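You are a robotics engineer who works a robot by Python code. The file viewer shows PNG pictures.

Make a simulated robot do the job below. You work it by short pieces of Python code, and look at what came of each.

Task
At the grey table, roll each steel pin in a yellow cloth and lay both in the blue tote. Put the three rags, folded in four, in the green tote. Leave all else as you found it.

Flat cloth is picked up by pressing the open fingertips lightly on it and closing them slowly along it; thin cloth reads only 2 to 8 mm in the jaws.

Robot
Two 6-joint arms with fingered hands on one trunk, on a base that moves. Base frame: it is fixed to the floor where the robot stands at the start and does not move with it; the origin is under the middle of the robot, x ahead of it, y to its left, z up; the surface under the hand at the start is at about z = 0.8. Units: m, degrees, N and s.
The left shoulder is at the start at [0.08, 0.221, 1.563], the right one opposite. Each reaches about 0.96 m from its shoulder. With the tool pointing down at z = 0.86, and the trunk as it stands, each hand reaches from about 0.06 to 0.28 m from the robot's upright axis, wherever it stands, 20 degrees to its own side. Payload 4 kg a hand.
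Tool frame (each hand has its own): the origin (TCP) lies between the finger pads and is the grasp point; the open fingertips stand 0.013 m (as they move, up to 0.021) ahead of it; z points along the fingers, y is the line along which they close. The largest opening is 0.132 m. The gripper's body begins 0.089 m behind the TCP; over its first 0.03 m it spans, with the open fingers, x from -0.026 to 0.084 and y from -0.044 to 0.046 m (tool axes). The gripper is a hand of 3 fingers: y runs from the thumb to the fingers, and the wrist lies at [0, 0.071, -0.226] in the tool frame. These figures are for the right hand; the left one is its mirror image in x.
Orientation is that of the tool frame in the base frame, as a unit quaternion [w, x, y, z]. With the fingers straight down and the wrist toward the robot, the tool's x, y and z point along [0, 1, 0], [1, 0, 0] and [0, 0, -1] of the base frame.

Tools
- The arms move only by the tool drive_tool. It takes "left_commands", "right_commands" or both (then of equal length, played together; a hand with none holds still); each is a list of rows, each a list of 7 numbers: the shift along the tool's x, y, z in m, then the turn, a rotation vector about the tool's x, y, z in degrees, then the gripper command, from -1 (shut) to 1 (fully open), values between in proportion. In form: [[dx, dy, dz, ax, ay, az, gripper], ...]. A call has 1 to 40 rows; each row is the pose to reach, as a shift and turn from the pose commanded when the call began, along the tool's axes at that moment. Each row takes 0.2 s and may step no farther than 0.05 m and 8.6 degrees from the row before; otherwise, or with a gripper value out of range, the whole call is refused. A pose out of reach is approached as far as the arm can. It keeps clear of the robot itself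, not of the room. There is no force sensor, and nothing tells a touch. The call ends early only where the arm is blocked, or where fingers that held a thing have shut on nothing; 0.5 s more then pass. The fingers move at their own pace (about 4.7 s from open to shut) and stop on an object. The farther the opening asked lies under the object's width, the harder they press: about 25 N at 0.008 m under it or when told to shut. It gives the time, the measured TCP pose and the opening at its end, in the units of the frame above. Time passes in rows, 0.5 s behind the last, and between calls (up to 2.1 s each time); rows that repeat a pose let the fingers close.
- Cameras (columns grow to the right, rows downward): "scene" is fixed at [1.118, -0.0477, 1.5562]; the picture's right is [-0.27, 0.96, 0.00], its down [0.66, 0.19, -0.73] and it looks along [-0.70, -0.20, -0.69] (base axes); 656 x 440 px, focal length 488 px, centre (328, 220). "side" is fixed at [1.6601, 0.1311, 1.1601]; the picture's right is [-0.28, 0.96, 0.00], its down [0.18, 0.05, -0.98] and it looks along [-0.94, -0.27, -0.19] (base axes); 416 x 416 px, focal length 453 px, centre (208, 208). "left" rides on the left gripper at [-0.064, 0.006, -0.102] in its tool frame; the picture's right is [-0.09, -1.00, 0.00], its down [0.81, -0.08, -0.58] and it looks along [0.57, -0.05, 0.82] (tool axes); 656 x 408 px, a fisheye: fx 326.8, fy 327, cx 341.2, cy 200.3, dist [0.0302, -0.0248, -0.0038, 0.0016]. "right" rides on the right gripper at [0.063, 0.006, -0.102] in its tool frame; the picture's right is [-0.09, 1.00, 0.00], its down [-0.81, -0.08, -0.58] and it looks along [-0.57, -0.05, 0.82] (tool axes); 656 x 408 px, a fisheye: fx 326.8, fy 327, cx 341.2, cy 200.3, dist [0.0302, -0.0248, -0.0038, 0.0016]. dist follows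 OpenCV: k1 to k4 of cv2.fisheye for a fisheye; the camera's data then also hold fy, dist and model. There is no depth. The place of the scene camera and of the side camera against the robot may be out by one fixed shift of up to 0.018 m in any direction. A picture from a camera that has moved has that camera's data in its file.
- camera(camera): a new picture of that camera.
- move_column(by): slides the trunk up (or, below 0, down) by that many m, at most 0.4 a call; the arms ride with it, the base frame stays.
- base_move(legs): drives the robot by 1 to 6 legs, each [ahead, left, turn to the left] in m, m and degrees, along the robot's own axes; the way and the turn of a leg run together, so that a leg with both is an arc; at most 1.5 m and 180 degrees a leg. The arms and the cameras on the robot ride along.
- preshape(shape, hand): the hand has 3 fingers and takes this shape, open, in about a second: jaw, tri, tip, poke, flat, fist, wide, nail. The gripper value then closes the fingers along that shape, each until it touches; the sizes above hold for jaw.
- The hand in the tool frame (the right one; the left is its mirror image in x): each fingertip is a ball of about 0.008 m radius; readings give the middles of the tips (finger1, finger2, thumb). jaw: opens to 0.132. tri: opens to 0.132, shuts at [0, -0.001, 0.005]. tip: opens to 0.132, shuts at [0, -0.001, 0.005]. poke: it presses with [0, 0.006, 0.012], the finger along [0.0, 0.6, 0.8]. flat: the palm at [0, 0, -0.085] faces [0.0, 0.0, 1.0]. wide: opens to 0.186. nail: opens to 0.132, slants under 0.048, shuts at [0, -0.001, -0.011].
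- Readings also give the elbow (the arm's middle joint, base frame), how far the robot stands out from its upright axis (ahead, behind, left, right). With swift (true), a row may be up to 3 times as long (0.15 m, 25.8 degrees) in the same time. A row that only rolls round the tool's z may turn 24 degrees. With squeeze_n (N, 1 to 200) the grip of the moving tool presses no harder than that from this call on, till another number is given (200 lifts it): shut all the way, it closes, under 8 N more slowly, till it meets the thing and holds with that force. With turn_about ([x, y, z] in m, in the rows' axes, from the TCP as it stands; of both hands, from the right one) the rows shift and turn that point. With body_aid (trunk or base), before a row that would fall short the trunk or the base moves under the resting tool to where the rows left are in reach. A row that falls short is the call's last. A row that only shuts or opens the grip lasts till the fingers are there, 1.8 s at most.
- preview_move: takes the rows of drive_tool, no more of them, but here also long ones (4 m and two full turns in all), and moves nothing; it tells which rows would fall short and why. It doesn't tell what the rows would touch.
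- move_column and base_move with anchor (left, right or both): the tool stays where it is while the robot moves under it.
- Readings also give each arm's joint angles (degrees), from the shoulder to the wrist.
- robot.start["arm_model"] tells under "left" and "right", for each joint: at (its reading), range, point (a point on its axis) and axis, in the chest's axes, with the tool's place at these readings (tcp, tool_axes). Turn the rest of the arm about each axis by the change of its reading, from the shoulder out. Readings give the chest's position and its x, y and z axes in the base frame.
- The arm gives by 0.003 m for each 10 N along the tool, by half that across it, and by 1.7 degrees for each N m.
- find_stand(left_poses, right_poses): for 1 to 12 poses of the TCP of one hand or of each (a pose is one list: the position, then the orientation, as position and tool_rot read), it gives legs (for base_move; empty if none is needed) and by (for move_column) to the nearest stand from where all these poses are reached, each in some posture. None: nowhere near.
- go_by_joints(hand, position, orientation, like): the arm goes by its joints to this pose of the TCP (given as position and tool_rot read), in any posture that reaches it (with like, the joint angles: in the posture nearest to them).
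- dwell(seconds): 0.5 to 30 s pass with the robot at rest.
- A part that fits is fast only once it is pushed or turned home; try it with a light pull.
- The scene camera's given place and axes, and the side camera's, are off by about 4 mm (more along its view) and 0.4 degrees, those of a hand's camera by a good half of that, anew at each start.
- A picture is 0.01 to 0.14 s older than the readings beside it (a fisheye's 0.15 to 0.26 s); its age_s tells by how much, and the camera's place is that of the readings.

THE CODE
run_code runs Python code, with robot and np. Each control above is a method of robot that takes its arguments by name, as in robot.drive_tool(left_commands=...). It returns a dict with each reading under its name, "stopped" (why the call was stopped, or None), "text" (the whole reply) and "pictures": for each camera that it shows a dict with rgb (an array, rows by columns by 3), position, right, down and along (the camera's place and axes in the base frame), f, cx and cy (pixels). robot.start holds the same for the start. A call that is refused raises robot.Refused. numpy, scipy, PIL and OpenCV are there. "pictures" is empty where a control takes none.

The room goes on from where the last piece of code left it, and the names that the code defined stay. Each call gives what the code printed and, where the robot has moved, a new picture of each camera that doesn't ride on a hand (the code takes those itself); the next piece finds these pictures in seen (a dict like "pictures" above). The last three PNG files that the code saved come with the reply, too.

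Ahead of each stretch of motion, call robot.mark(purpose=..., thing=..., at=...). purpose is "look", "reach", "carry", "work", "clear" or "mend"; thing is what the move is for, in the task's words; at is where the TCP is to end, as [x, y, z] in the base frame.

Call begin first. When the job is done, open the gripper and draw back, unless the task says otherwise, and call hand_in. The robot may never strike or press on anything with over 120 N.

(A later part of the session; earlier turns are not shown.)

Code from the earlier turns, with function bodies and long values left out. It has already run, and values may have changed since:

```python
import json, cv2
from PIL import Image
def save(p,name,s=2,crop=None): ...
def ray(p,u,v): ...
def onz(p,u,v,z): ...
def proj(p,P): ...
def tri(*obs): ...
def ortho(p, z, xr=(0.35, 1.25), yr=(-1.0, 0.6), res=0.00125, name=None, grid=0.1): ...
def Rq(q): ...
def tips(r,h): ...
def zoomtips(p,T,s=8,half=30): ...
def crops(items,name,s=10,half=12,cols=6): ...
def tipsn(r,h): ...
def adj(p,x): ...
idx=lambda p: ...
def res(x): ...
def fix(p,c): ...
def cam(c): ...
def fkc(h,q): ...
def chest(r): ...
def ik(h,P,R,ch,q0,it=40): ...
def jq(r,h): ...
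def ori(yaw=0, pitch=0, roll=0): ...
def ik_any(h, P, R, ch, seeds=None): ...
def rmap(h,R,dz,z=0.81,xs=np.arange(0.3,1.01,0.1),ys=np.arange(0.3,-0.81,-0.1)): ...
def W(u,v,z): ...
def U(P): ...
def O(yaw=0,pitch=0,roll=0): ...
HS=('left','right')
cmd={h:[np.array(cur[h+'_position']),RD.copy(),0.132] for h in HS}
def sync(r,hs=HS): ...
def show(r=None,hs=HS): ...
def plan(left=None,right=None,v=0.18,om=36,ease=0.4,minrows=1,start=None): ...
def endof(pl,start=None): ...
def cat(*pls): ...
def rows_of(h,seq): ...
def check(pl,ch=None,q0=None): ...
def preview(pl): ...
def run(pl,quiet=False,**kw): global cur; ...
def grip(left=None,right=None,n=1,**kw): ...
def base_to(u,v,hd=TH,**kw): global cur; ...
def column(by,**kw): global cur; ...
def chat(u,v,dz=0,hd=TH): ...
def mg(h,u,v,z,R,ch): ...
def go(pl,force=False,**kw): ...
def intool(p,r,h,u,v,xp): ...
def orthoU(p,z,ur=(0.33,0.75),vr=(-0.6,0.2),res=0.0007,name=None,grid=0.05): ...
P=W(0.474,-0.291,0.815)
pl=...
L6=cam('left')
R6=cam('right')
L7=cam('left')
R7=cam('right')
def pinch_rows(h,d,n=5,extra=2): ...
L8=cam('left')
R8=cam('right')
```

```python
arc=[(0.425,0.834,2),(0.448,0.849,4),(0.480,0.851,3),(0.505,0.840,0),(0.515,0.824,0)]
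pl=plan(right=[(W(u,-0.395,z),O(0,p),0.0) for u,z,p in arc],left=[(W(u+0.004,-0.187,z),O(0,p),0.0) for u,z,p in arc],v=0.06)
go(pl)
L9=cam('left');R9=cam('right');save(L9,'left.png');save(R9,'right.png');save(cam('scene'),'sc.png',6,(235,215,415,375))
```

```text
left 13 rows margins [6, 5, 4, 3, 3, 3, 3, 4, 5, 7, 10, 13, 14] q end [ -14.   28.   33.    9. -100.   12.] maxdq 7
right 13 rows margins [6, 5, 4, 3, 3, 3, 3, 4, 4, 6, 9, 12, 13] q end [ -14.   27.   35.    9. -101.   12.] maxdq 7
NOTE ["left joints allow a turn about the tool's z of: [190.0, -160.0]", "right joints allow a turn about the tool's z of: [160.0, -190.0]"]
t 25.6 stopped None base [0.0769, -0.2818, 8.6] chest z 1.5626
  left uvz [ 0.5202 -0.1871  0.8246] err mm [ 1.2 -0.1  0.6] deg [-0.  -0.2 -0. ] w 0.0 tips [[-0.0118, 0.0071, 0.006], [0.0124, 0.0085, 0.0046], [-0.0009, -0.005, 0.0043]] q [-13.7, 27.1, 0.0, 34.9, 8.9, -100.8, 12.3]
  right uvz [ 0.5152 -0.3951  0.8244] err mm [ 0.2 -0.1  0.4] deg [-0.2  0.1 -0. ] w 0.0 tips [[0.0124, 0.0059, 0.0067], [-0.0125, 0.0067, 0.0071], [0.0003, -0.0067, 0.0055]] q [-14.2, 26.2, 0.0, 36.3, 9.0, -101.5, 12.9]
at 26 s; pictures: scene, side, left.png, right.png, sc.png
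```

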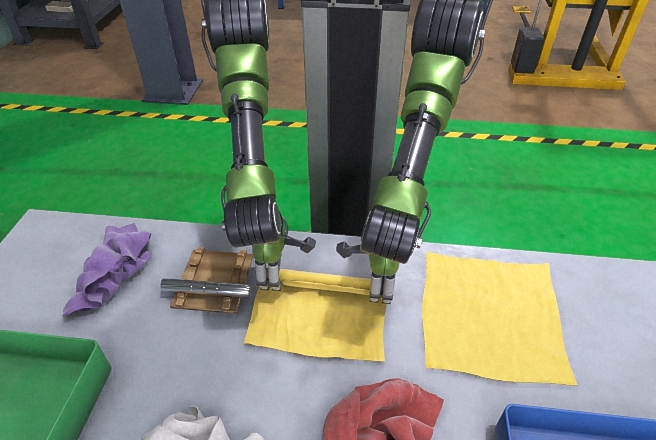

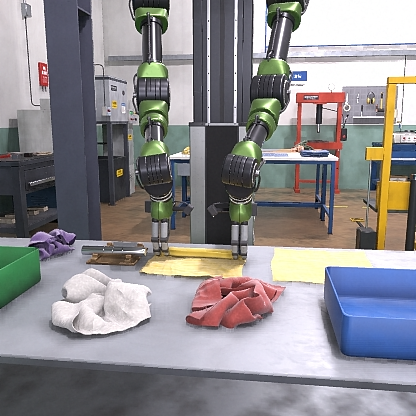

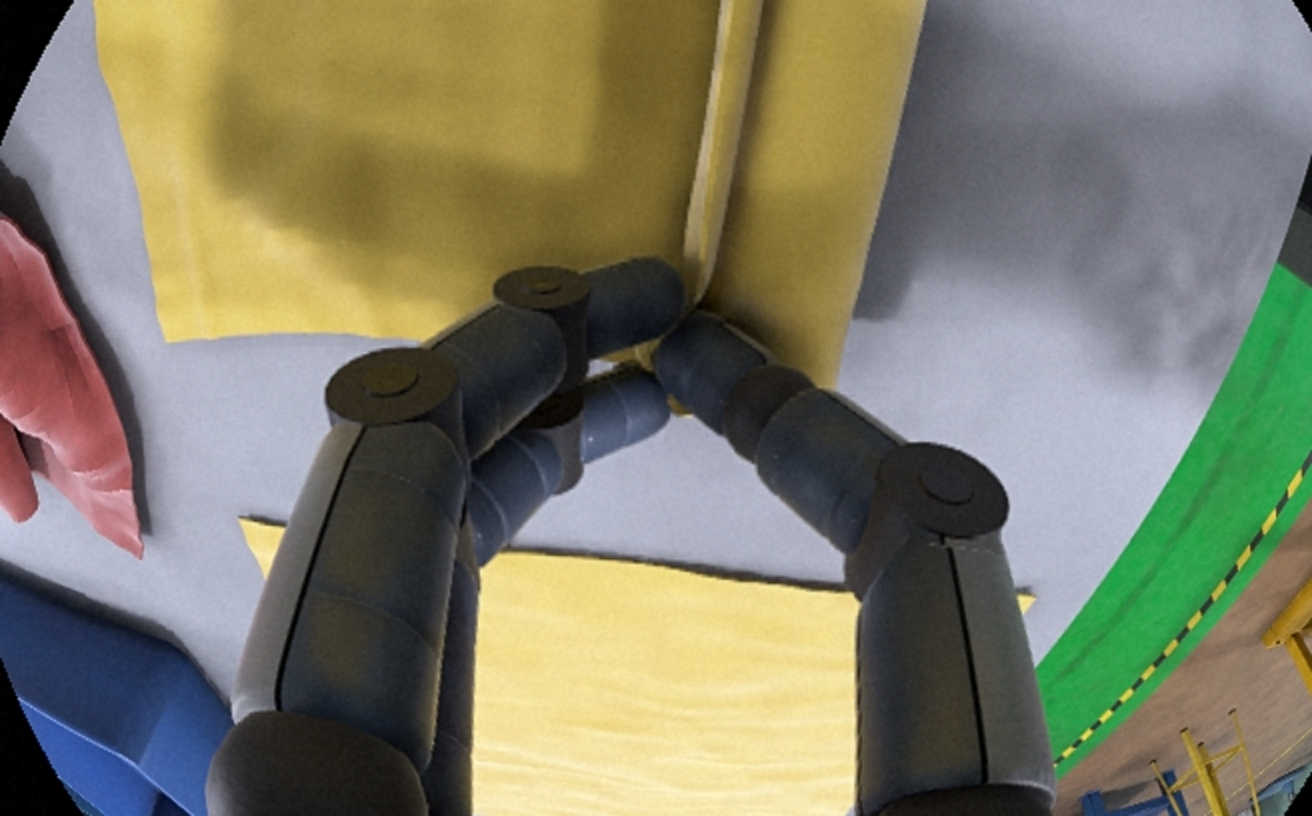

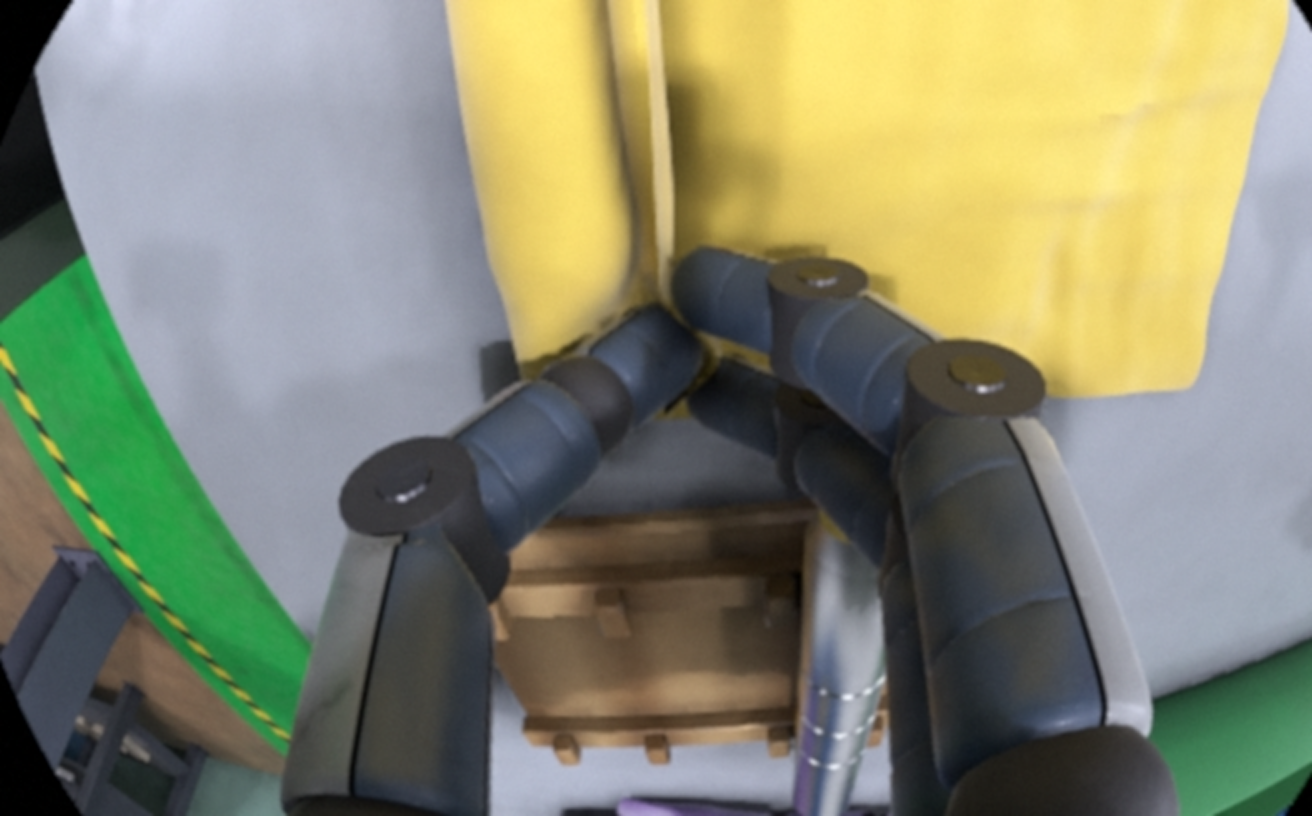

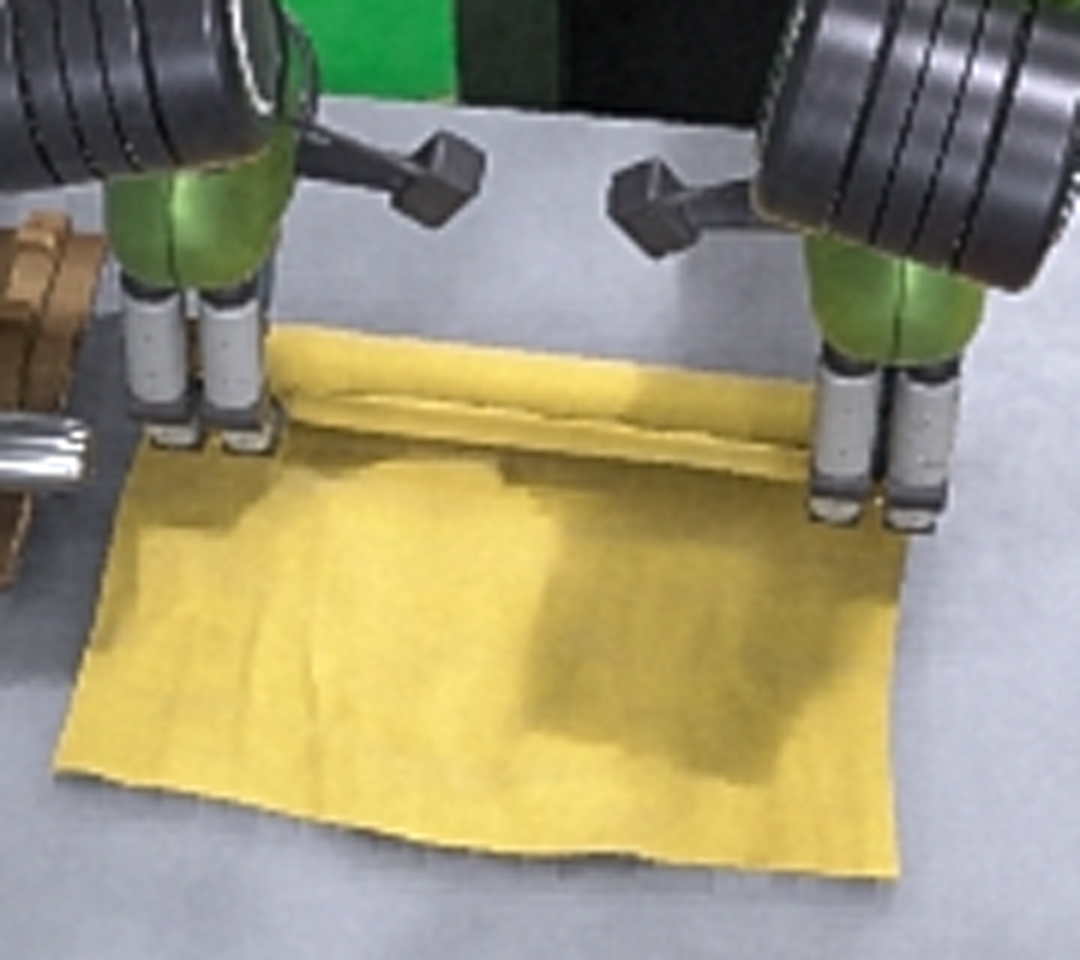

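```python
robot.mark(purpose='clear',thing='yellow cloth',at=W(0.55,-0.395,0.86).tolist())
arc=[(0.528,0.8215,1,0.03),(0.548,0.824,5,0.05),(0.552,0.862,12,0.09)]
pl=plan(right=[(W(u,-0.395,z),O(0,p),0.03,s) for u,z,p,s in arc],left=[(W(u+0.004,-0.187,z),O(0,p),0.03,s) for u,z,p,s in arc],ease=0.3)
go(pl)
L10=cam('left');R10=cam('right');save(L10,'left.png');save(R10,'right.png');save(cam('scene'),'sc.png',6,(235,215,415,375))
```

```text
left 8 rows margins [14, 16, 18, 19, 20, 17, 13, 11] q end [ -14.   19.   57.    7. -103.   14.] maxdq 12
right 8 rows margins [13, 15, 17, 18, 19, 16, 12, 11] q end [ -14.   18.   58.    7. -103.   14.] maxdq 11
NOTE ["left joints allow a turn about the tool's z of: [190.0, -150.0]", "right joints allow a turn about the tool's z of: [160.0, -190.0]"]
t 27.8 stopped None base [0.0769, -0.2818, 8.6] chest z 1.5625
  left uvz [ 0.5565 -0.1869  0.8632] err mm [0.5 0.1 1.2] deg [-0.  -0.1  0.1] w 0.0302 tips [[-0.0122, 0.0229, 0.0052], [0.0118, 0.0229, 0.0043], [0.0001, -0.024, 0.0041]] q [-14.0, 18.3, 0.0, 58.0, 6.8, -103.2, 14.1]
  right uvz [ 0.5523 -0.3954  0.8623] err mm [ 0.3 -0.4  0.3] deg [-0.1  0.1 -0.1] w 0.031 tips [[0.0124, 0.0232, 0.005], [-0.0121, 0.0228, 0.005], [0.001, -0.024, 0.0038]] q [-14.3, 17.8, 0.0, 58.5, 6.8, -103.4, 14.4]
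at 28 s; pictures: scene, side, left.png, right.png, sc.png
```

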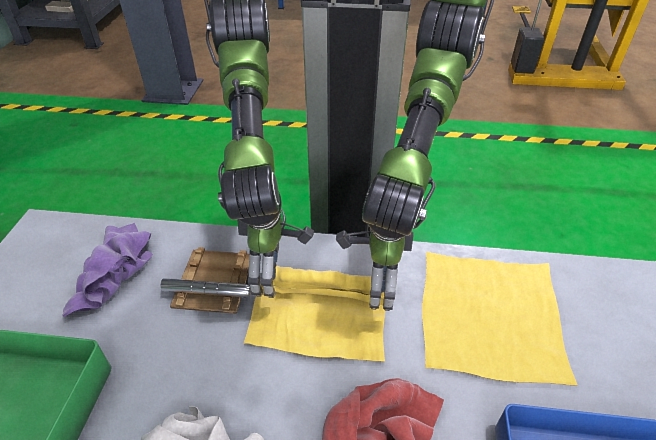

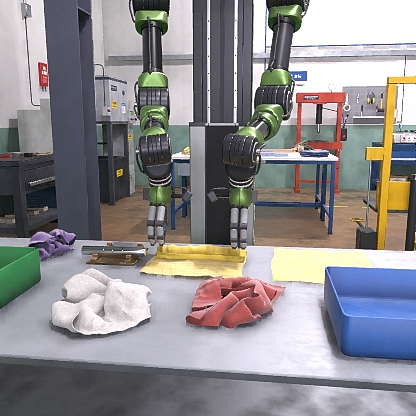

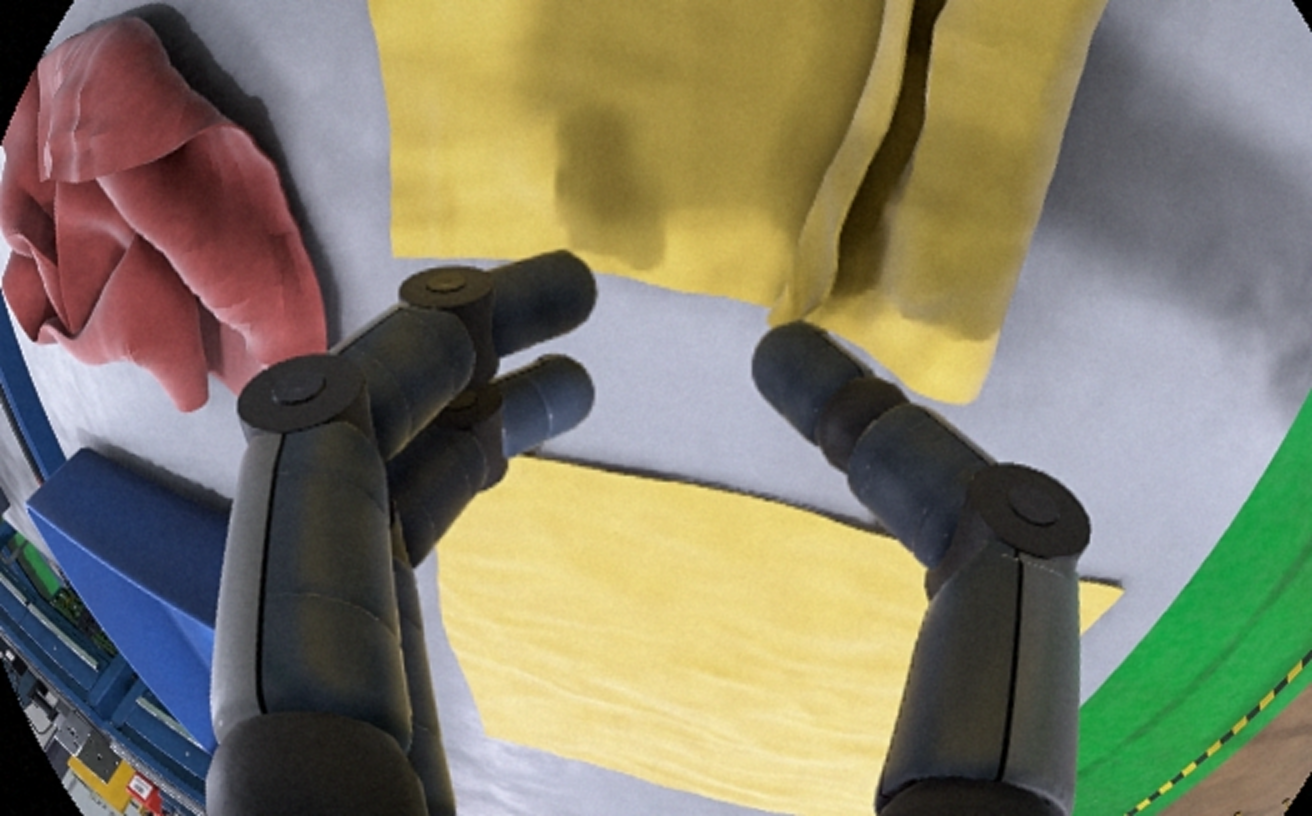

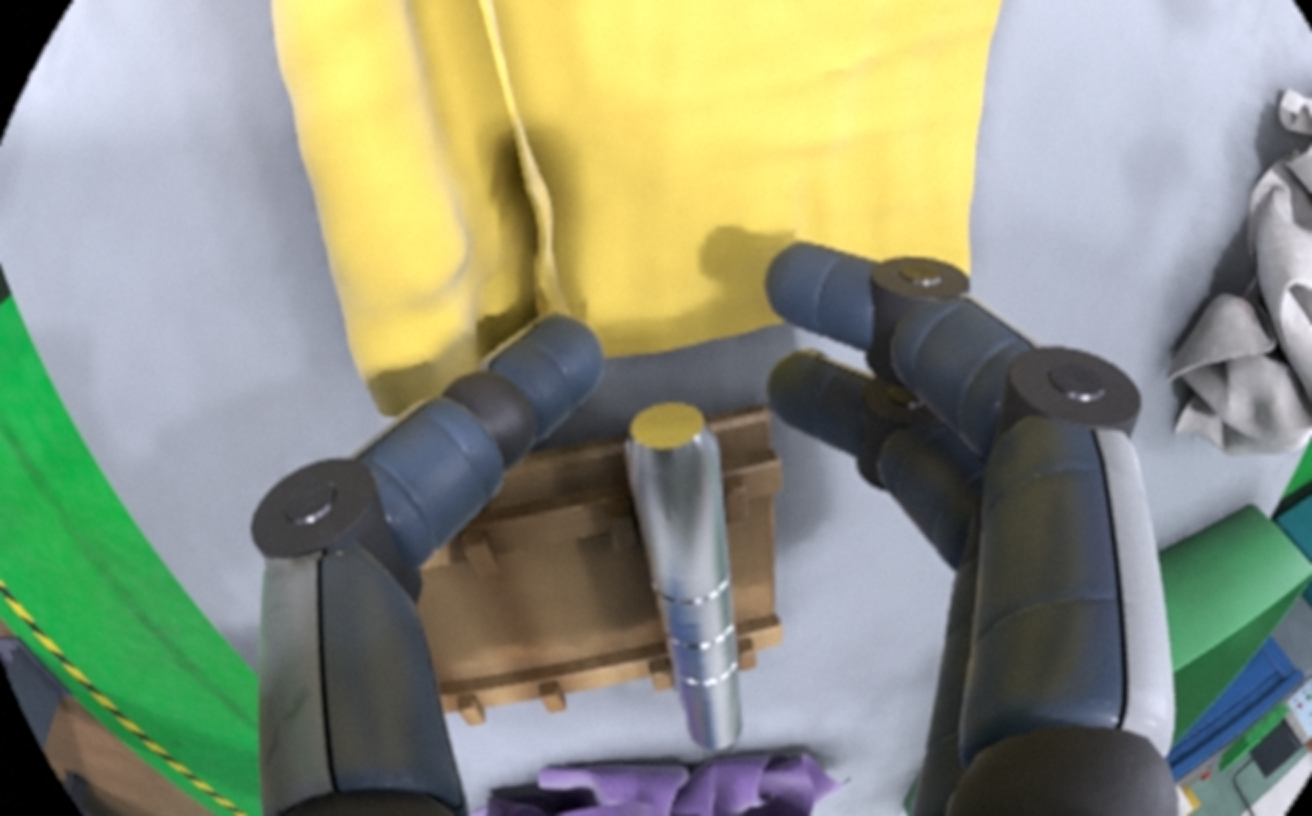

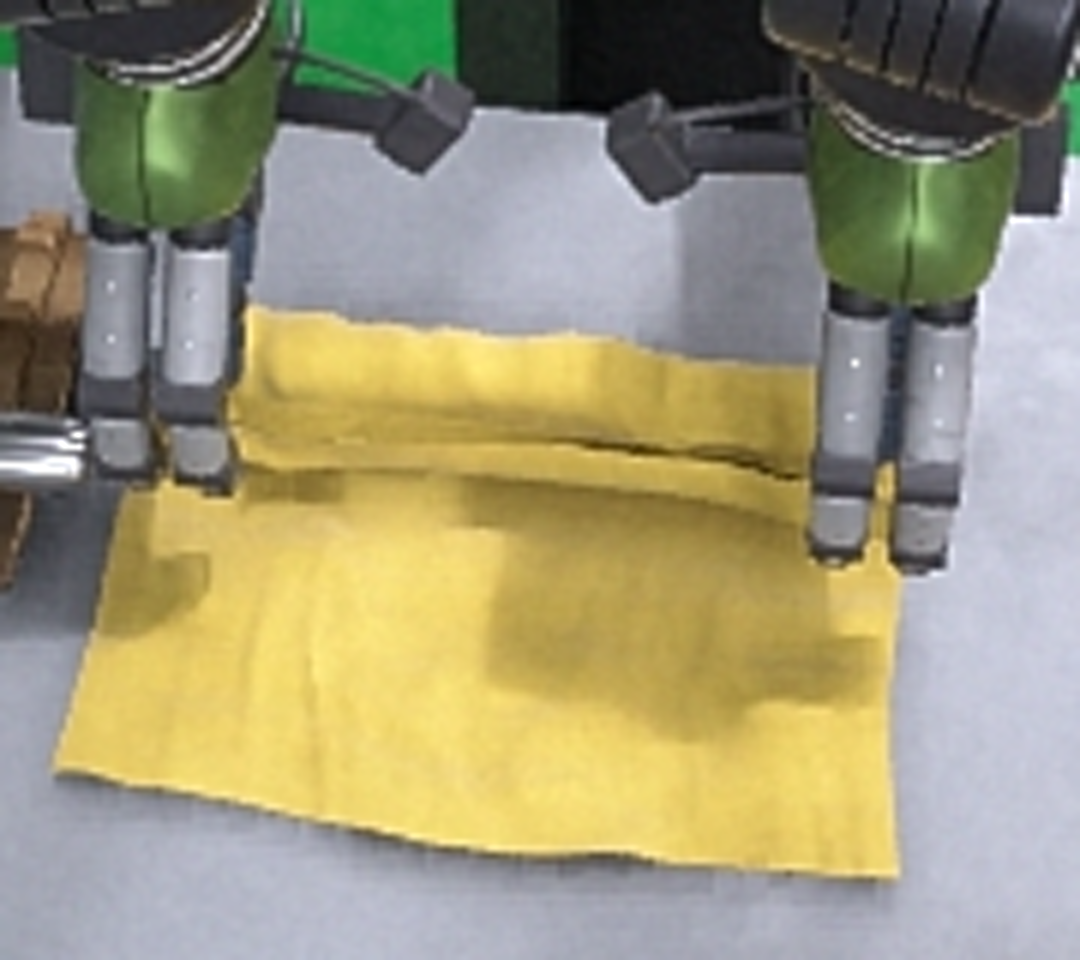

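```python
robot.mark(purpose='reach',thing='steel pin in yellow cloth',at=W(0.50,-0.29,0.87).tolist())
cur=robot.preshape(shape='flat',hand='left');show(cur,('left',));print(cur['text'])
L11=cam('left');save(L11,'left.png')
a=orthoU(L10,0.82,(0.42,0.70),(-0.45,-0.13),0.0005);b=orthoU(R10,0.82,(0.42,0.70),(-0.45,-0.13),0.0005);c=orthoU(cam('scene'),0.82,(0.42,0.70),(-0.45,-0.13),0.0005)
d=cv2.resize(cam('side')['rgb'][215:285,140:260],(a.shape[1],a.shape[0]),interpolation=cv2.INTER_CUBIC)
Image.fromarray(np.vstack([np.hstack([a,b]),np.hstack([c,d])])).save('o.png')
```

```text
t 28.7 stopped None base [0.0769, -0.2818, 8.6] chest z 1.5625
  left uvz [ 0.5558 -0.1869  0.8634] err mm [-0.2  0.1  1.4] deg [-0.  -0.1  0.1] w 0.0 tips [[-0.0116, 0.0238, 0.0159], [0.012, 0.0246, 0.0163], [-0.0007, 0.0219, 0.0023]] q [-14.0, 18.2, 0.0, 58.0, 6.8, -103.2, 14.1]
time_s: 28.7
left_position: [0.5779, -0.0997, 0.8634]
left_tool_rot: [0.069, 0.647, 0.756, 0.08]
left_gripper_width: 0.0
left_shape: flat
left_fingertips: [[-0.0116, 0.0238, 0.0159], [0.012, 0.0246, 0.0163], [-0.0007, 0.0219, 0.0023]]
left_joint angles: [-14.0, 18.2, 0.0, 58.0, 6.8, -103.2, 14.1]
left_elbow: [0.275, -0.067, 1.218]
right_position: [0.6056, -0.3064, 0.8624]
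right_tool_rot: [0.068, 0.648, 0.755, 0.078]
right_gripper_width: 0.031
right_shape: jaw
right_fingertips: [[0.0124, 0.0232, 0.005], [-0.0121, 0.0228, 0.005], [0.001, -0.024, 0.0038]]
right_joint angles: [-14.4, 17.7, 0.0, 58.6, 6.8, -103.4, 14.4]
right_elbow: [0.328, -0.43, 1.217]
trunk travel left (down, up): [-0.815, 0.025]
robot x, y, heading: [0.0769, -0.2818, 8.6]
stands out: [0.6, 0.29, 0.31, 0.31]
chest position: [0.0806, -0.2824, 1.5625]
chest axes: [[0.9883, 0.1522, -0.0026], [-0.1522, 0.9883, 0.0], [0.0026, 0.0004, 1.0]]
at 29 s; pictures: scene, side, left.png, o.png
```

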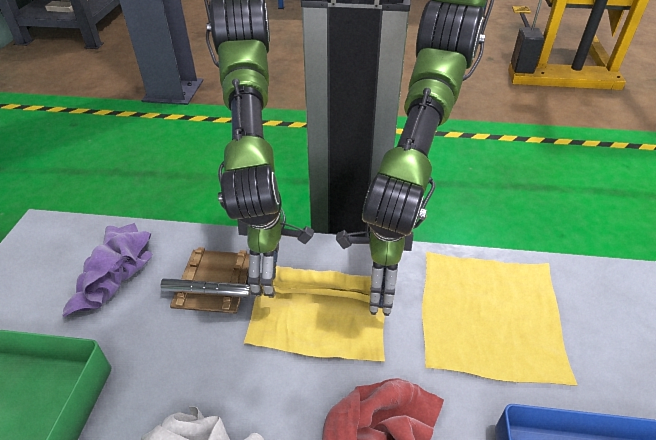

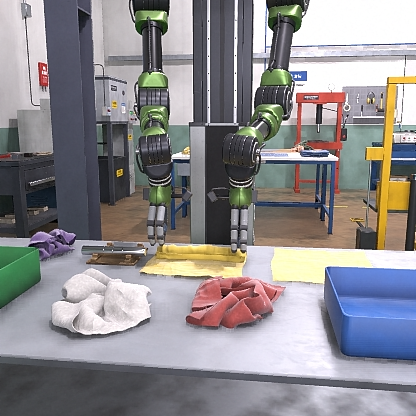

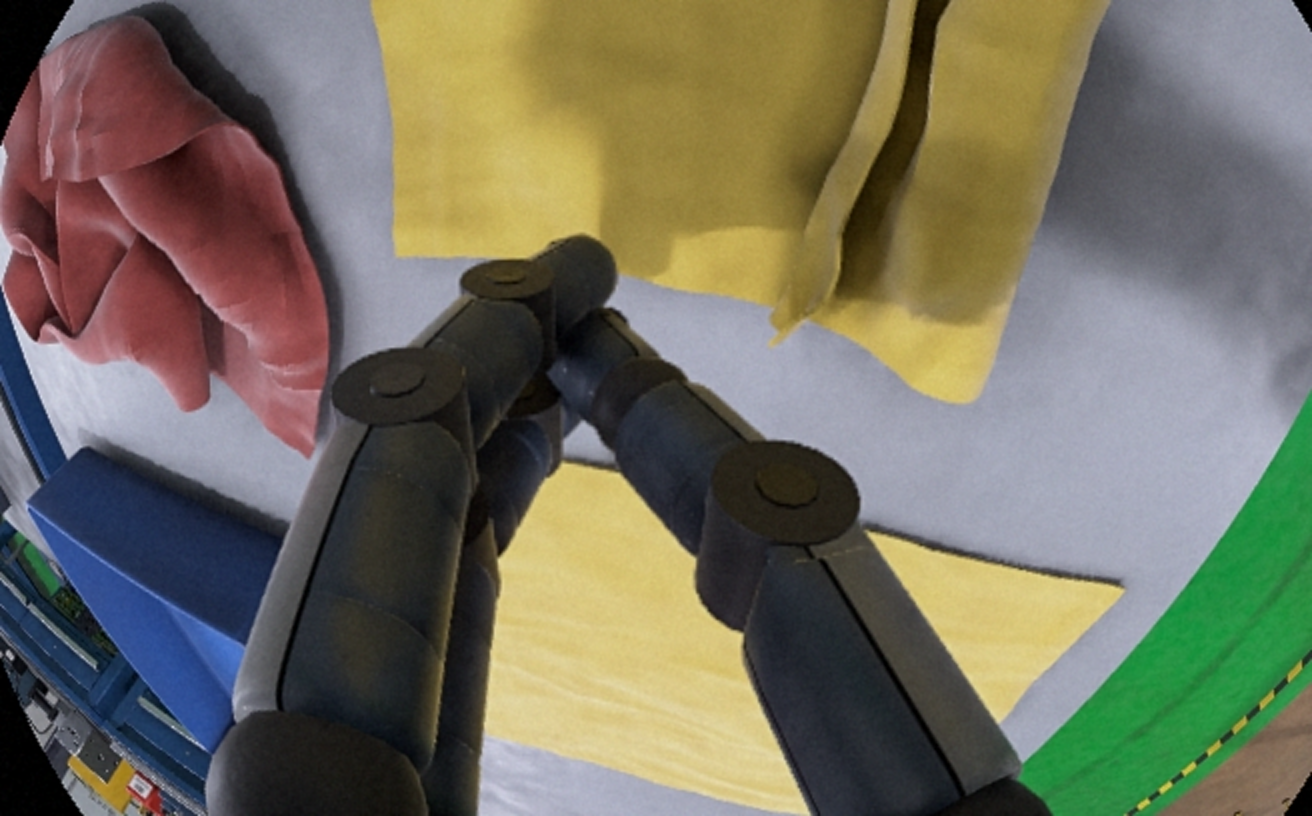

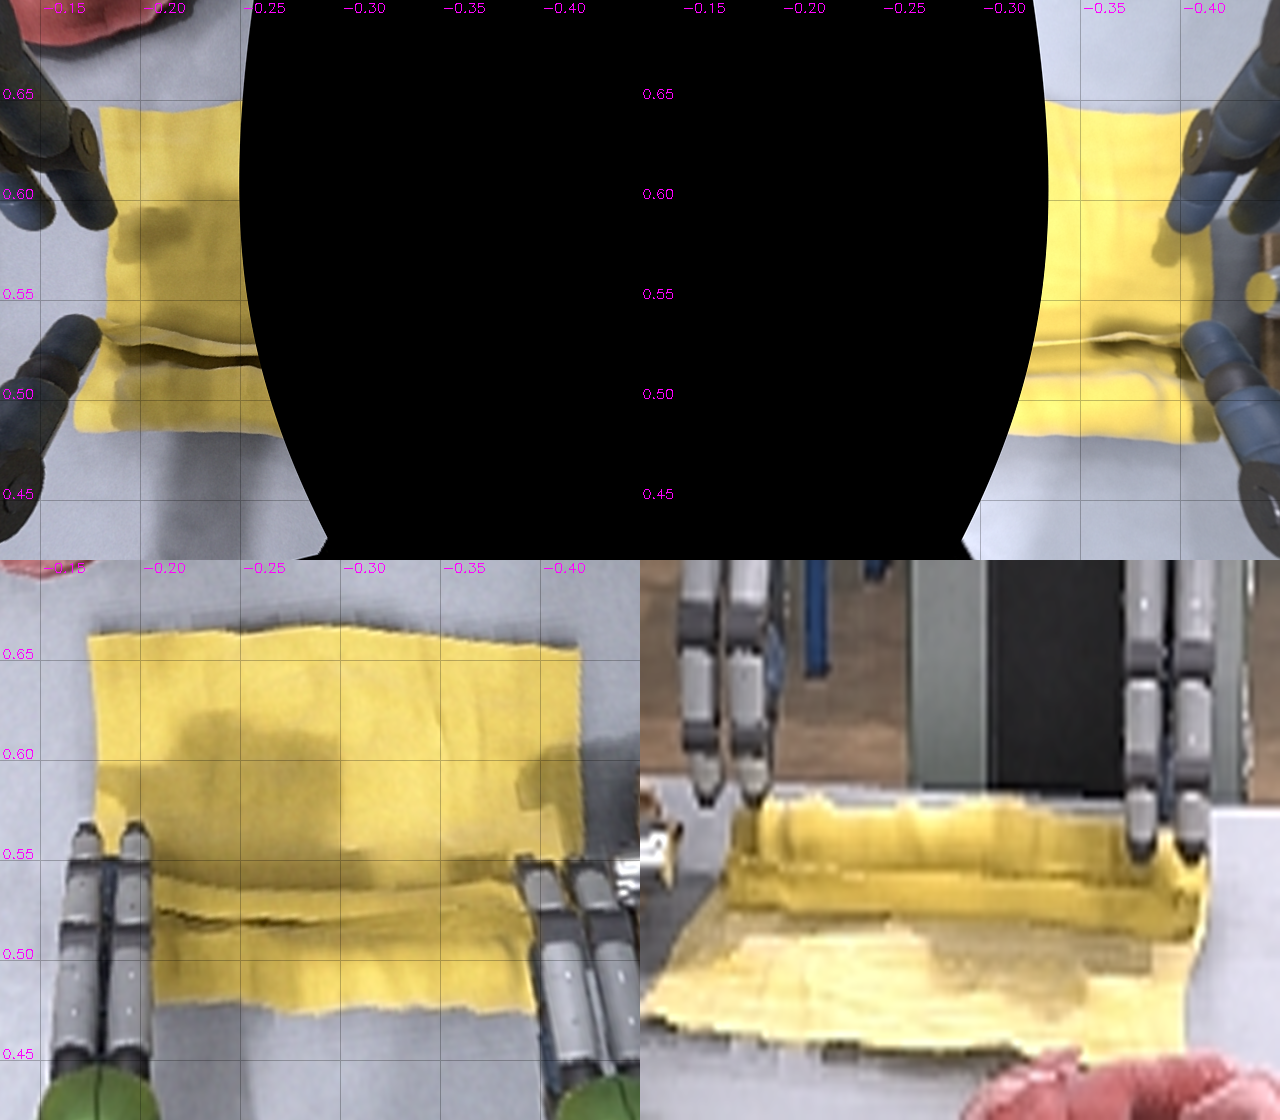

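```python
show(cur)
print('tPIP',intool(L11,cur,'left',393,243.5,-0.012),'fPIP',intool(L11,cur,'left',199,189,-0.0235),'fDIP',intool(L11,cur,'left',253.5,139,-0.022))
for n,(a,b) in dict(tipback=(620,315),dipback=(682,375),mid=(760,440),pipback=(860,510),prox=(1018,772),proxin=(815,815),midin=(700,555),tipin=(552,375)).items():
    print(n,intool(L11,cur,'left',a/2,b/2,0.0))
# side view of tool plane x=0
def toolview(p,r,h,xp=0.0,yr=(-0.08,0.08),zr=(-0.12,0.04),res=0.0002,name='t.png'):
    R=Rq(r[h+'_tool_rot']);P=np.array(r[h+'_position'])
    ys=np.arange(yr[0],yr[1],res);zs=np.arange(zr[0],zr[1],res);Z,Y=np.meshgrid(zs,ys,indexing='ij')
    uv=proj(p,np.stack([np.full_like(Y,xp),Y,Z],-1)@R.T+P).astype(np.float32)-0.5
    im=cv2.remap(np.ascontiguousarray(p['rgb']),uv[...,0],uv[...,1],cv2.INTER_CUBIC)
    im=(255*(im/255)**0.6).astype(np.uint8)
    for g in np.arange(-0.12,0.09,0.02):
        c=int((g-yr[0])/res);r_=int((g-zr[0])/res)
        cv2.line(im,(c,0),(c,im.shape[0]),(255,0,0),1);cv2.line(im,(0,r_),(im.shape[1],r_),(255,0,0),1)
        cv2.putText(im,'%.2f'%g,(c+2,12),0,0.4,(255,0,255),1);cv2.putText(im,'%.2f'%g,(2,r_-2),0,0.4,(255,0,255),1)
    Image.fromarray(im).save(name)
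toolview(L11,cur,'left')
```

```text
t 28.7 stopped None base [0.0769, -0.2818, 8.6] chest z 1.5625
  left uvz [ 0.5558 -0.1869  0.8634] err mm [-0.2  0.1  1.4] deg [-0.  -0.1  0.1] w 0.0 tips [[-0.0116, 0.0238, 0.0159], [0.012, 0.0246, 0.0163], [-0.0007, 0.0219, 0.0023]] q [-14.0, 18.2, 0.0, 58.0, 6.8, -103.2, 14.1]
  right uvz [ 0.5516 -0.3954  0.8624] err mm [-0.4 -0.4  0.4] deg [-0.1  0.1 -0.1] w 0.031 tips [[0.0124, 0.0232, 0.005], [-0.0121, 0.0228, 0.005], [0.001, -0.024, 0.0038]] q [-14.4, 17.7, 0.0, 58.6, 6.8, -103.4, 14.4]
tPIP [-0.012  -0.0138 -0.043 ] fPIP [-0.0235  0.0328 -0.0427] fDIP [-0.022   0.027  -0.0115]
tipback [0.     0.011  0.0205]
dipback [ 0.     -0.0021 -0.001 ]
mid [ 0.     -0.0149 -0.0186]
pipback [ 0.     -0.0288 -0.0339]
prox [ 0.     -0.0403 -0.0771]
proxin [ 0.     -0.0155 -0.0797]
midin [ 0.     -0.0045 -0.0442]
tipin [ 0.      0.0213 -0.0043]
at 29 s; pictures: t.png
```

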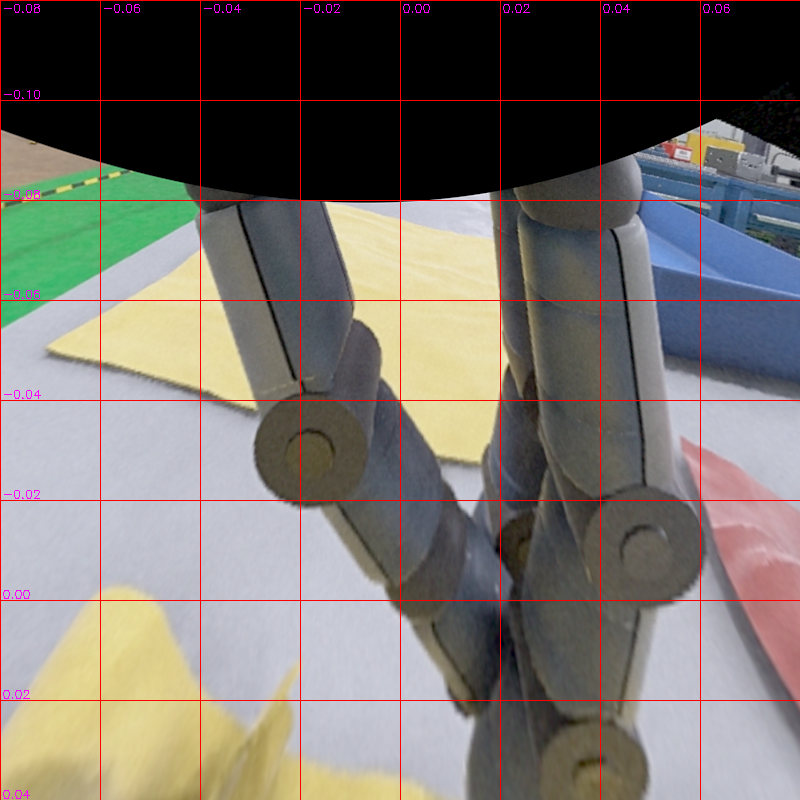

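```python
CAPS=np.array([[0.022,0.002,0.008],[0.007,-0.016,0.0088],[-0.014,-0.043,0.0098],[-0.030,-0.09,0.011]])
def under(p):
    a=np.radians(p);pts=np.vstack([np.linspace(CAPS[i],CAPS[i+1],40) for i in range(3)]+[[[0.024,0.016,0.008]]])
    return pts[:,0]*np.cos(a)+pts[:,1]*np.sin(a),pts[:,0]*np.sin(a)-pts[:,1]*np.cos(a),pts[:,2]
def hand_z(s,ztop,p=62,R=0.016):
    u,h,r=under(p);d=(R+r)**2-(u-s)**2;ok=d>0
    return (ztop-R+np.sqrt(d[ok])-h[ok]).max()
print([(s,round(hand_z(s,0.829),4)) for s in np.arange(0.02,-0.101,-0.01).round(2)])
for bu,dz in ((0.125,0),(0.14,0),(0.16,0)):
    ch=chat(bu,-0.30,dz)
    print(bu,dz,[mg('left',u,-0.291,z,O(0,62),ch) for u,z in((0.5,0.85),(0.5,0.825),(0.6,0.83),(0.68,0.83),(0.73,0.83),(0.765,0.83))],
      'now',mg('left',0.556,-0.187,0.863,O(0,12),ch),mg('right',0.552,-0.395,0.863,O(0,12),ch),'pin2',[mg('right',0.552,-0.52,z,O(3,p),ch) for z,p in((0.83,8),(0.88,15))],
      'roll',[mg('left',0.67,-0.291,z,O(0,p),ch) for z,p in((0.82,10),(0.82,20),(0.82,35))])
```

```text
[(np.float64(0.02), np.float64(0.8227)), (np.float64(0.01), np.float64(0.8197)), (np.float64(0.0), np.float64(0.8222)), (np.float64(-0.01), np.float64(0.8244)), (np.float64(-0.02), np.float64(0.8265)), (np.float64(-0.03), np.float64(0.8285)), (np.float64(-0.04), np.float64(0.8306)), (np.float64(-0.05), np.float64(0.8305)), (np.float64(-0.06), np.float64(0.8291)), (np.float64(-0.07), np.float64(0.8277)), (np.float64(-0.08), np.float64(0.8263)), (np.float64(-0.09), np.float64(0.825)), (np.float64(-0.1), np.float64(0.8235))]
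0.125 0 [47, 47, 63, 50, 37, 19] now 7 7 pin2 [8, 5] roll [None, 29, 43]
0.14 0 [43, 43, 61, 53, 42, 29] now 6 7 pin2 [8, 5] roll [None, 32, 42]
0.16 0 [39, 39, 58, 57, 47, 37] now 6 7 pin2 [7, 5] roll [23, 30, 41]
at 29 s; pictures: none, as the robot has not moved
```

```python
base_to(0.133,-0.292,hd=cur['robot x, y, heading'][2],anchor='both')
cmd['left'][2]=0.132
PIN2=W(0.5535,-0.519,0.828)
pl=plan(left=[(W(0.545,-0.23,0.875),O(0,32),0.132),(W(0.503,-0.291,0.85),O(0,58),0.132),(W(0.501,-0.291,0.832),O(0,62),0.132,0.05)],
        right=[(W(0.548,-0.45,0.885),O(1,17),0.046),(W(0.541,-0.512,0.884),O(2.3,16),0.046),(W(0.541,-0.519,0.878),O(2.3,15),0.046)],v=0.14)
go(pl)
L12=cam('left');R12=cam('right');save(L12,'left.png');save(R12,'right.png');save(cam('side'),'side.png',8,(130,195,260,290))
```

```text
[ 0.1272 -0.2903  0.    ]
t 31.8 stopped None base [0.1701, -0.2674, 8.8] chest z 1.5625
  left uvz [ 0.5544 -0.1866  0.8627] err mm [0. 0. 0.] deg [0. 0. 0.] w 0.0 tips [[-0.0119, 0.0203, 0.0157], [0.0113, 0.0199, 0.0161], [0.0001, 0.0175, -0.0005]] q [-17.4, 1.8, 0.0, 79.4, 8.5, -107.7, 18.2]
  right uvz [ 0.5494 -0.3951  0.862 ] err mm [0. 0. 0.] deg [0. 0. 0.] w 0.031 tips [[0.0124, 0.0232, 0.005], [-0.0121, 0.0228, 0.005], [0.001, -0.024, 0.0038]] q [-18.3, 1.4, 0.0, 79.8, 8.8, -107.7, 19.0]
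left 11 rows margins [8, 11, 17, 24, 32, 40, 48, 48, 47, 46, 46] q end [-61. -11.  75. -24. -55.  73.] maxdq 11
right 11 rows margins [6, 6, 5, 6, 6, 5, 5, 5, 5, 5, 5] q end [   1.   -5.   90.   -1. -109.   -4.] maxdq 4
NOTE ["left joints allow a turn about the tool's z of: [130.0, -50.0]", "right joints allow a turn about the tool's z of: [170.0, -160.0]"]
t 34.7 stopped None base [0.1702, -0.2674, 8.8] chest z 1.5626
  left uvz [ 0.5007 -0.2909  0.8324] err mm [-0.3  0.1  0.4] deg [-0.1 -0.1  0. ] w 0.0 tips [[-0.0119, 0.0203, 0.0157], [0.0113, 0.0199, 0.0161], [0.0004, 0.0177, -0.0005]] q [-60.5, -11.6, 0.0, 75.1, -23.7, -54.5, 72.9]
  right uvz [ 0.5406 -0.5192  0.878 ] err mm [-0.4 -0.2  0. ] deg [ 0.1 -0.1  0. ] w 0.0464 tips [[0.0116, 0.0308, 0.0042], [-0.012, 0.0309, 0.0049], [-0.0002, -0.0322, 0.0041]] q [0.9, -5.4, 0.0, 89.9, -1.3, -109.3, -3.4]
at 35 s; pictures: scene, side, left.png, right.png, side.png
```

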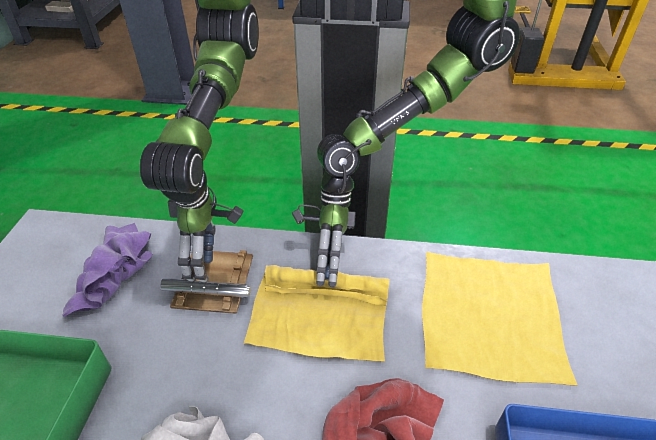

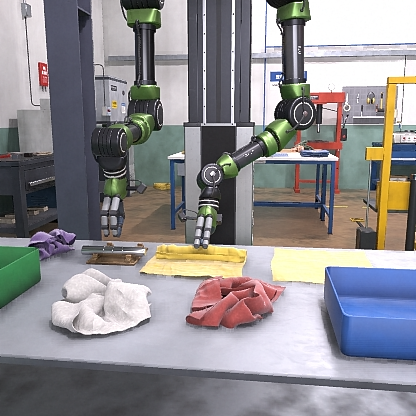

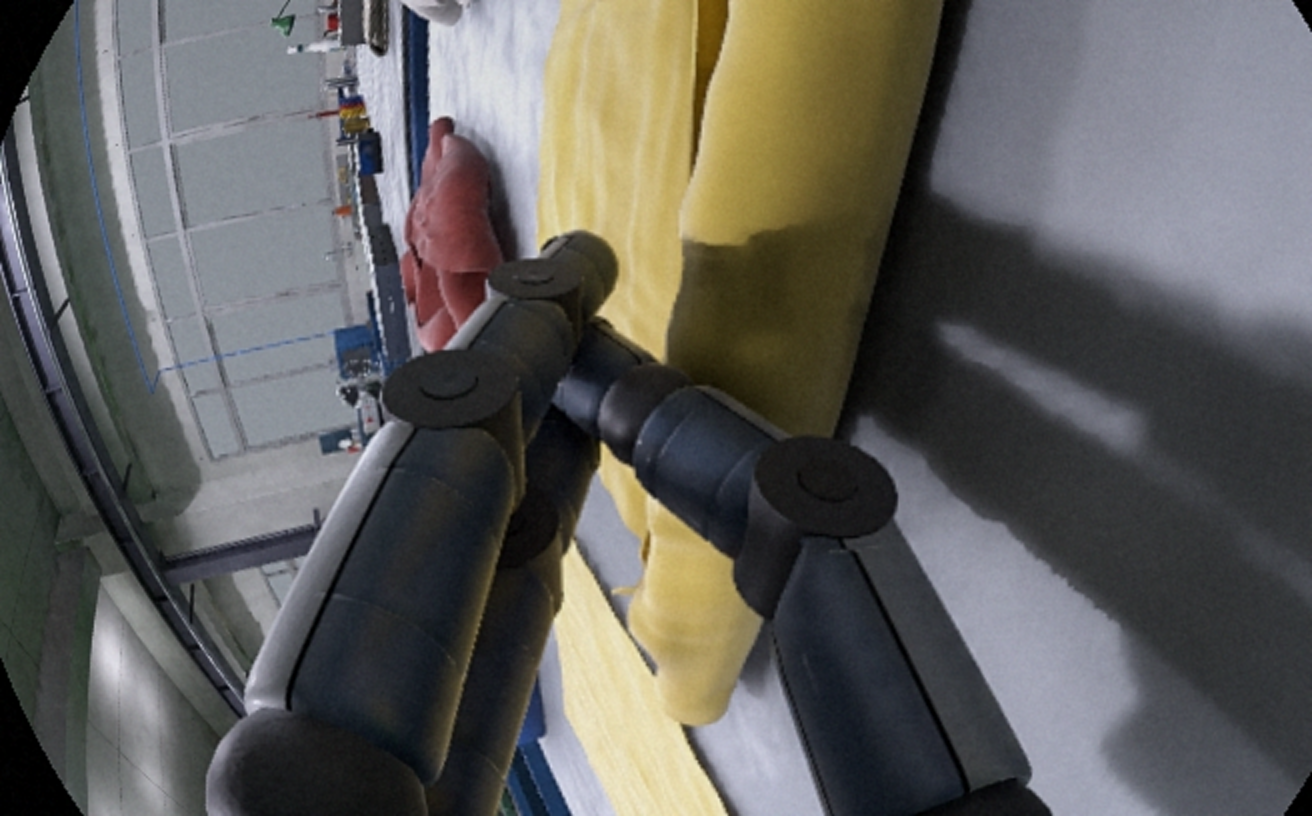

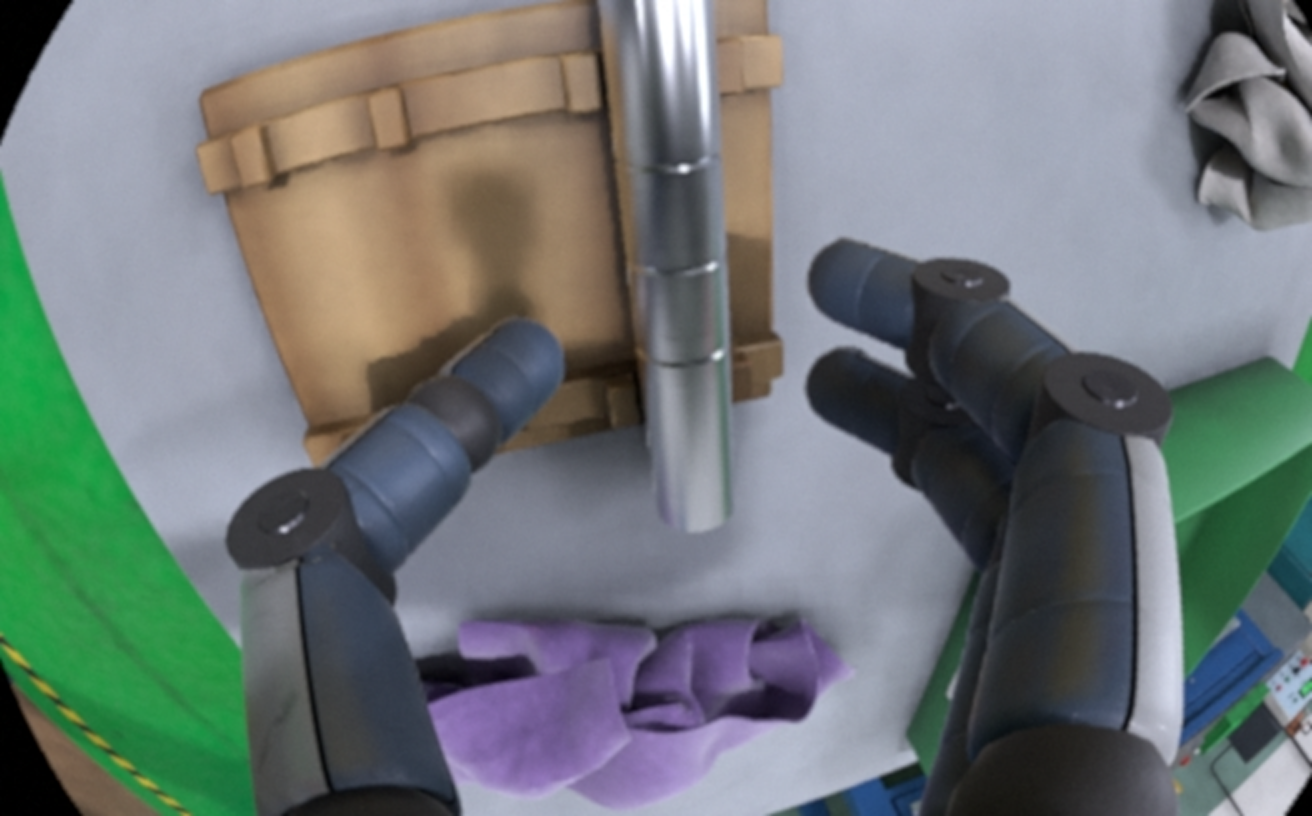

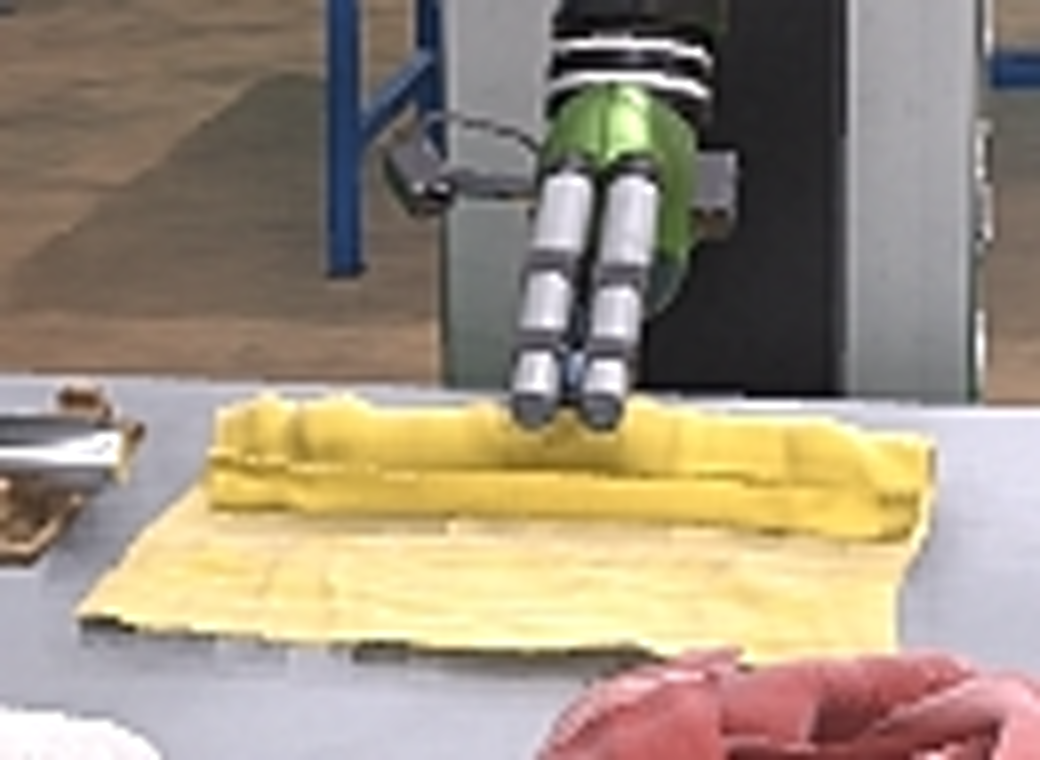

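```python
print('tPIP',intool(L12,cur,'left',413.5,241.5,-0.012))
def onv(p,u,v_,vv):
    o=U(p['position']);d=U(ray(p,u,v_));return (o+d*(vv-o[1])/d[1])
def circ(p,a,b,R):
    # circle of radius R in the (u,z) plane tangent to two silhouette rays (cylinder along v)
    o=U(p['position'])[[0,2]];ds=[U(ray(p,*q))[[0,2]] for q in (a,b)];ds=[d/np.linalg.norm(d) for d in ds]
    m=ds[0]+ds[1];m/=np.linalg.norm(m);half=np.arccos(ds[0]@ds[1])/2
    return (o+m*R/np.sin(half)).round(4)
for R_ in (0.015,0.0165,0.018):
    print(R_,circ(L12,(334,175),(424,190),R_),circ(L12,(341,110),(446,110),R_),circ(L12,(360,20),(467,20),R_))
print('cam',U(L12['position']))
print('pin2 groove',U(onz(R12,342,136,0.8395)))
for row,(a,b) in ((10,(599,716)),(266,(636,724)),(490,(654,732))):
    A=onz(R12,a/2,row/2,0.8275);B=onz(R12,b/2,row/2,0.8275);print(U((A+B)/2).round(4))
```

```text
tPIP [-0.012  -0.0194 -0.0428]
0.015 [0.4842 0.8254] [0.4834 0.8257] [0.4877 0.8202]
0.0165 [0.4914 0.8196] [0.4906 0.8198] [0.4953 0.8138]
0.018 [0.4986 0.8137] [0.4977 0.814 ] [0.5028 0.8074]
cam [ 0.41181943 -0.3557447   0.88409811]
pin2 groove [ 0.55252993 -0.51738482  0.8395    ]
[ 0.5532 -0.457   0.8275]
[ 0.5548 -0.5208  0.8275]
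[ 0.5548 -0.5971  0.8275]
at 35 s; pictures: none, as the robot has not moved
```

```python
CAPS=np.array([[0.0177,-0.0005,0.008],[0.002,-0.018,0.0088],[-0.019,-0.043,0.0098],[-0.030,-0.09,0.011]])
def stroke(h,v,u_roll,s0,s1,zt0,zt1,p=62,speed=0.07,w=0.132,yaw=0):
    # roll starts at u_roll, at s0 from the TCP; it ends at s1
    n=max(2,int(abs(s1-s0)/0.006)+1);keys=[]
    for f in np.linspace(0,1,n)[1:]:
        s=s0+(s1-s0)*f;ur=u_roll+(s0-s)
        keys.append((W(ur-s,v,hand_z(s,zt0+(zt1-zt0)*f,p)),O(yaw,p),w,speed))
    return keys
robot.mark(purpose='work',thing='roll the steel pin in the yellow cloth',at=W(0.67,-0.291,0.832).tolist())
go(plan(left=[(W(0.501,-0.291,hand_z(-0.006,0.827)),O(0,62),0.132)],v=0.03))
save(cam('left'),'left.png')
```

```text
left 4 rows margins [46, 46, 46, 46] q end [-61. -11.  73. -24. -53.  74.] maxdq 1
NOTE ["left joints allow a turn about the tool's z of: [110.0, -50.0]"]
t 36.1 stopped None base [0.1702, -0.2674, 8.8] chest z 1.5625
  left uvz [ 0.5005 -0.2912  0.8246] err mm [-0.5 -0.2  0.6] deg [-0.  -0.   0.1] w 0.0 tips [[-0.0122, 0.0233, 0.0162], [0.0124, 0.0225, 0.0161], [-0.0005, 0.0214, -0.0001]] q [-60.6, -10.8, 0.0, 72.8, -24.1, -53.2, 73.7]
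at 36 s; pictures: scene, side, left.png
```

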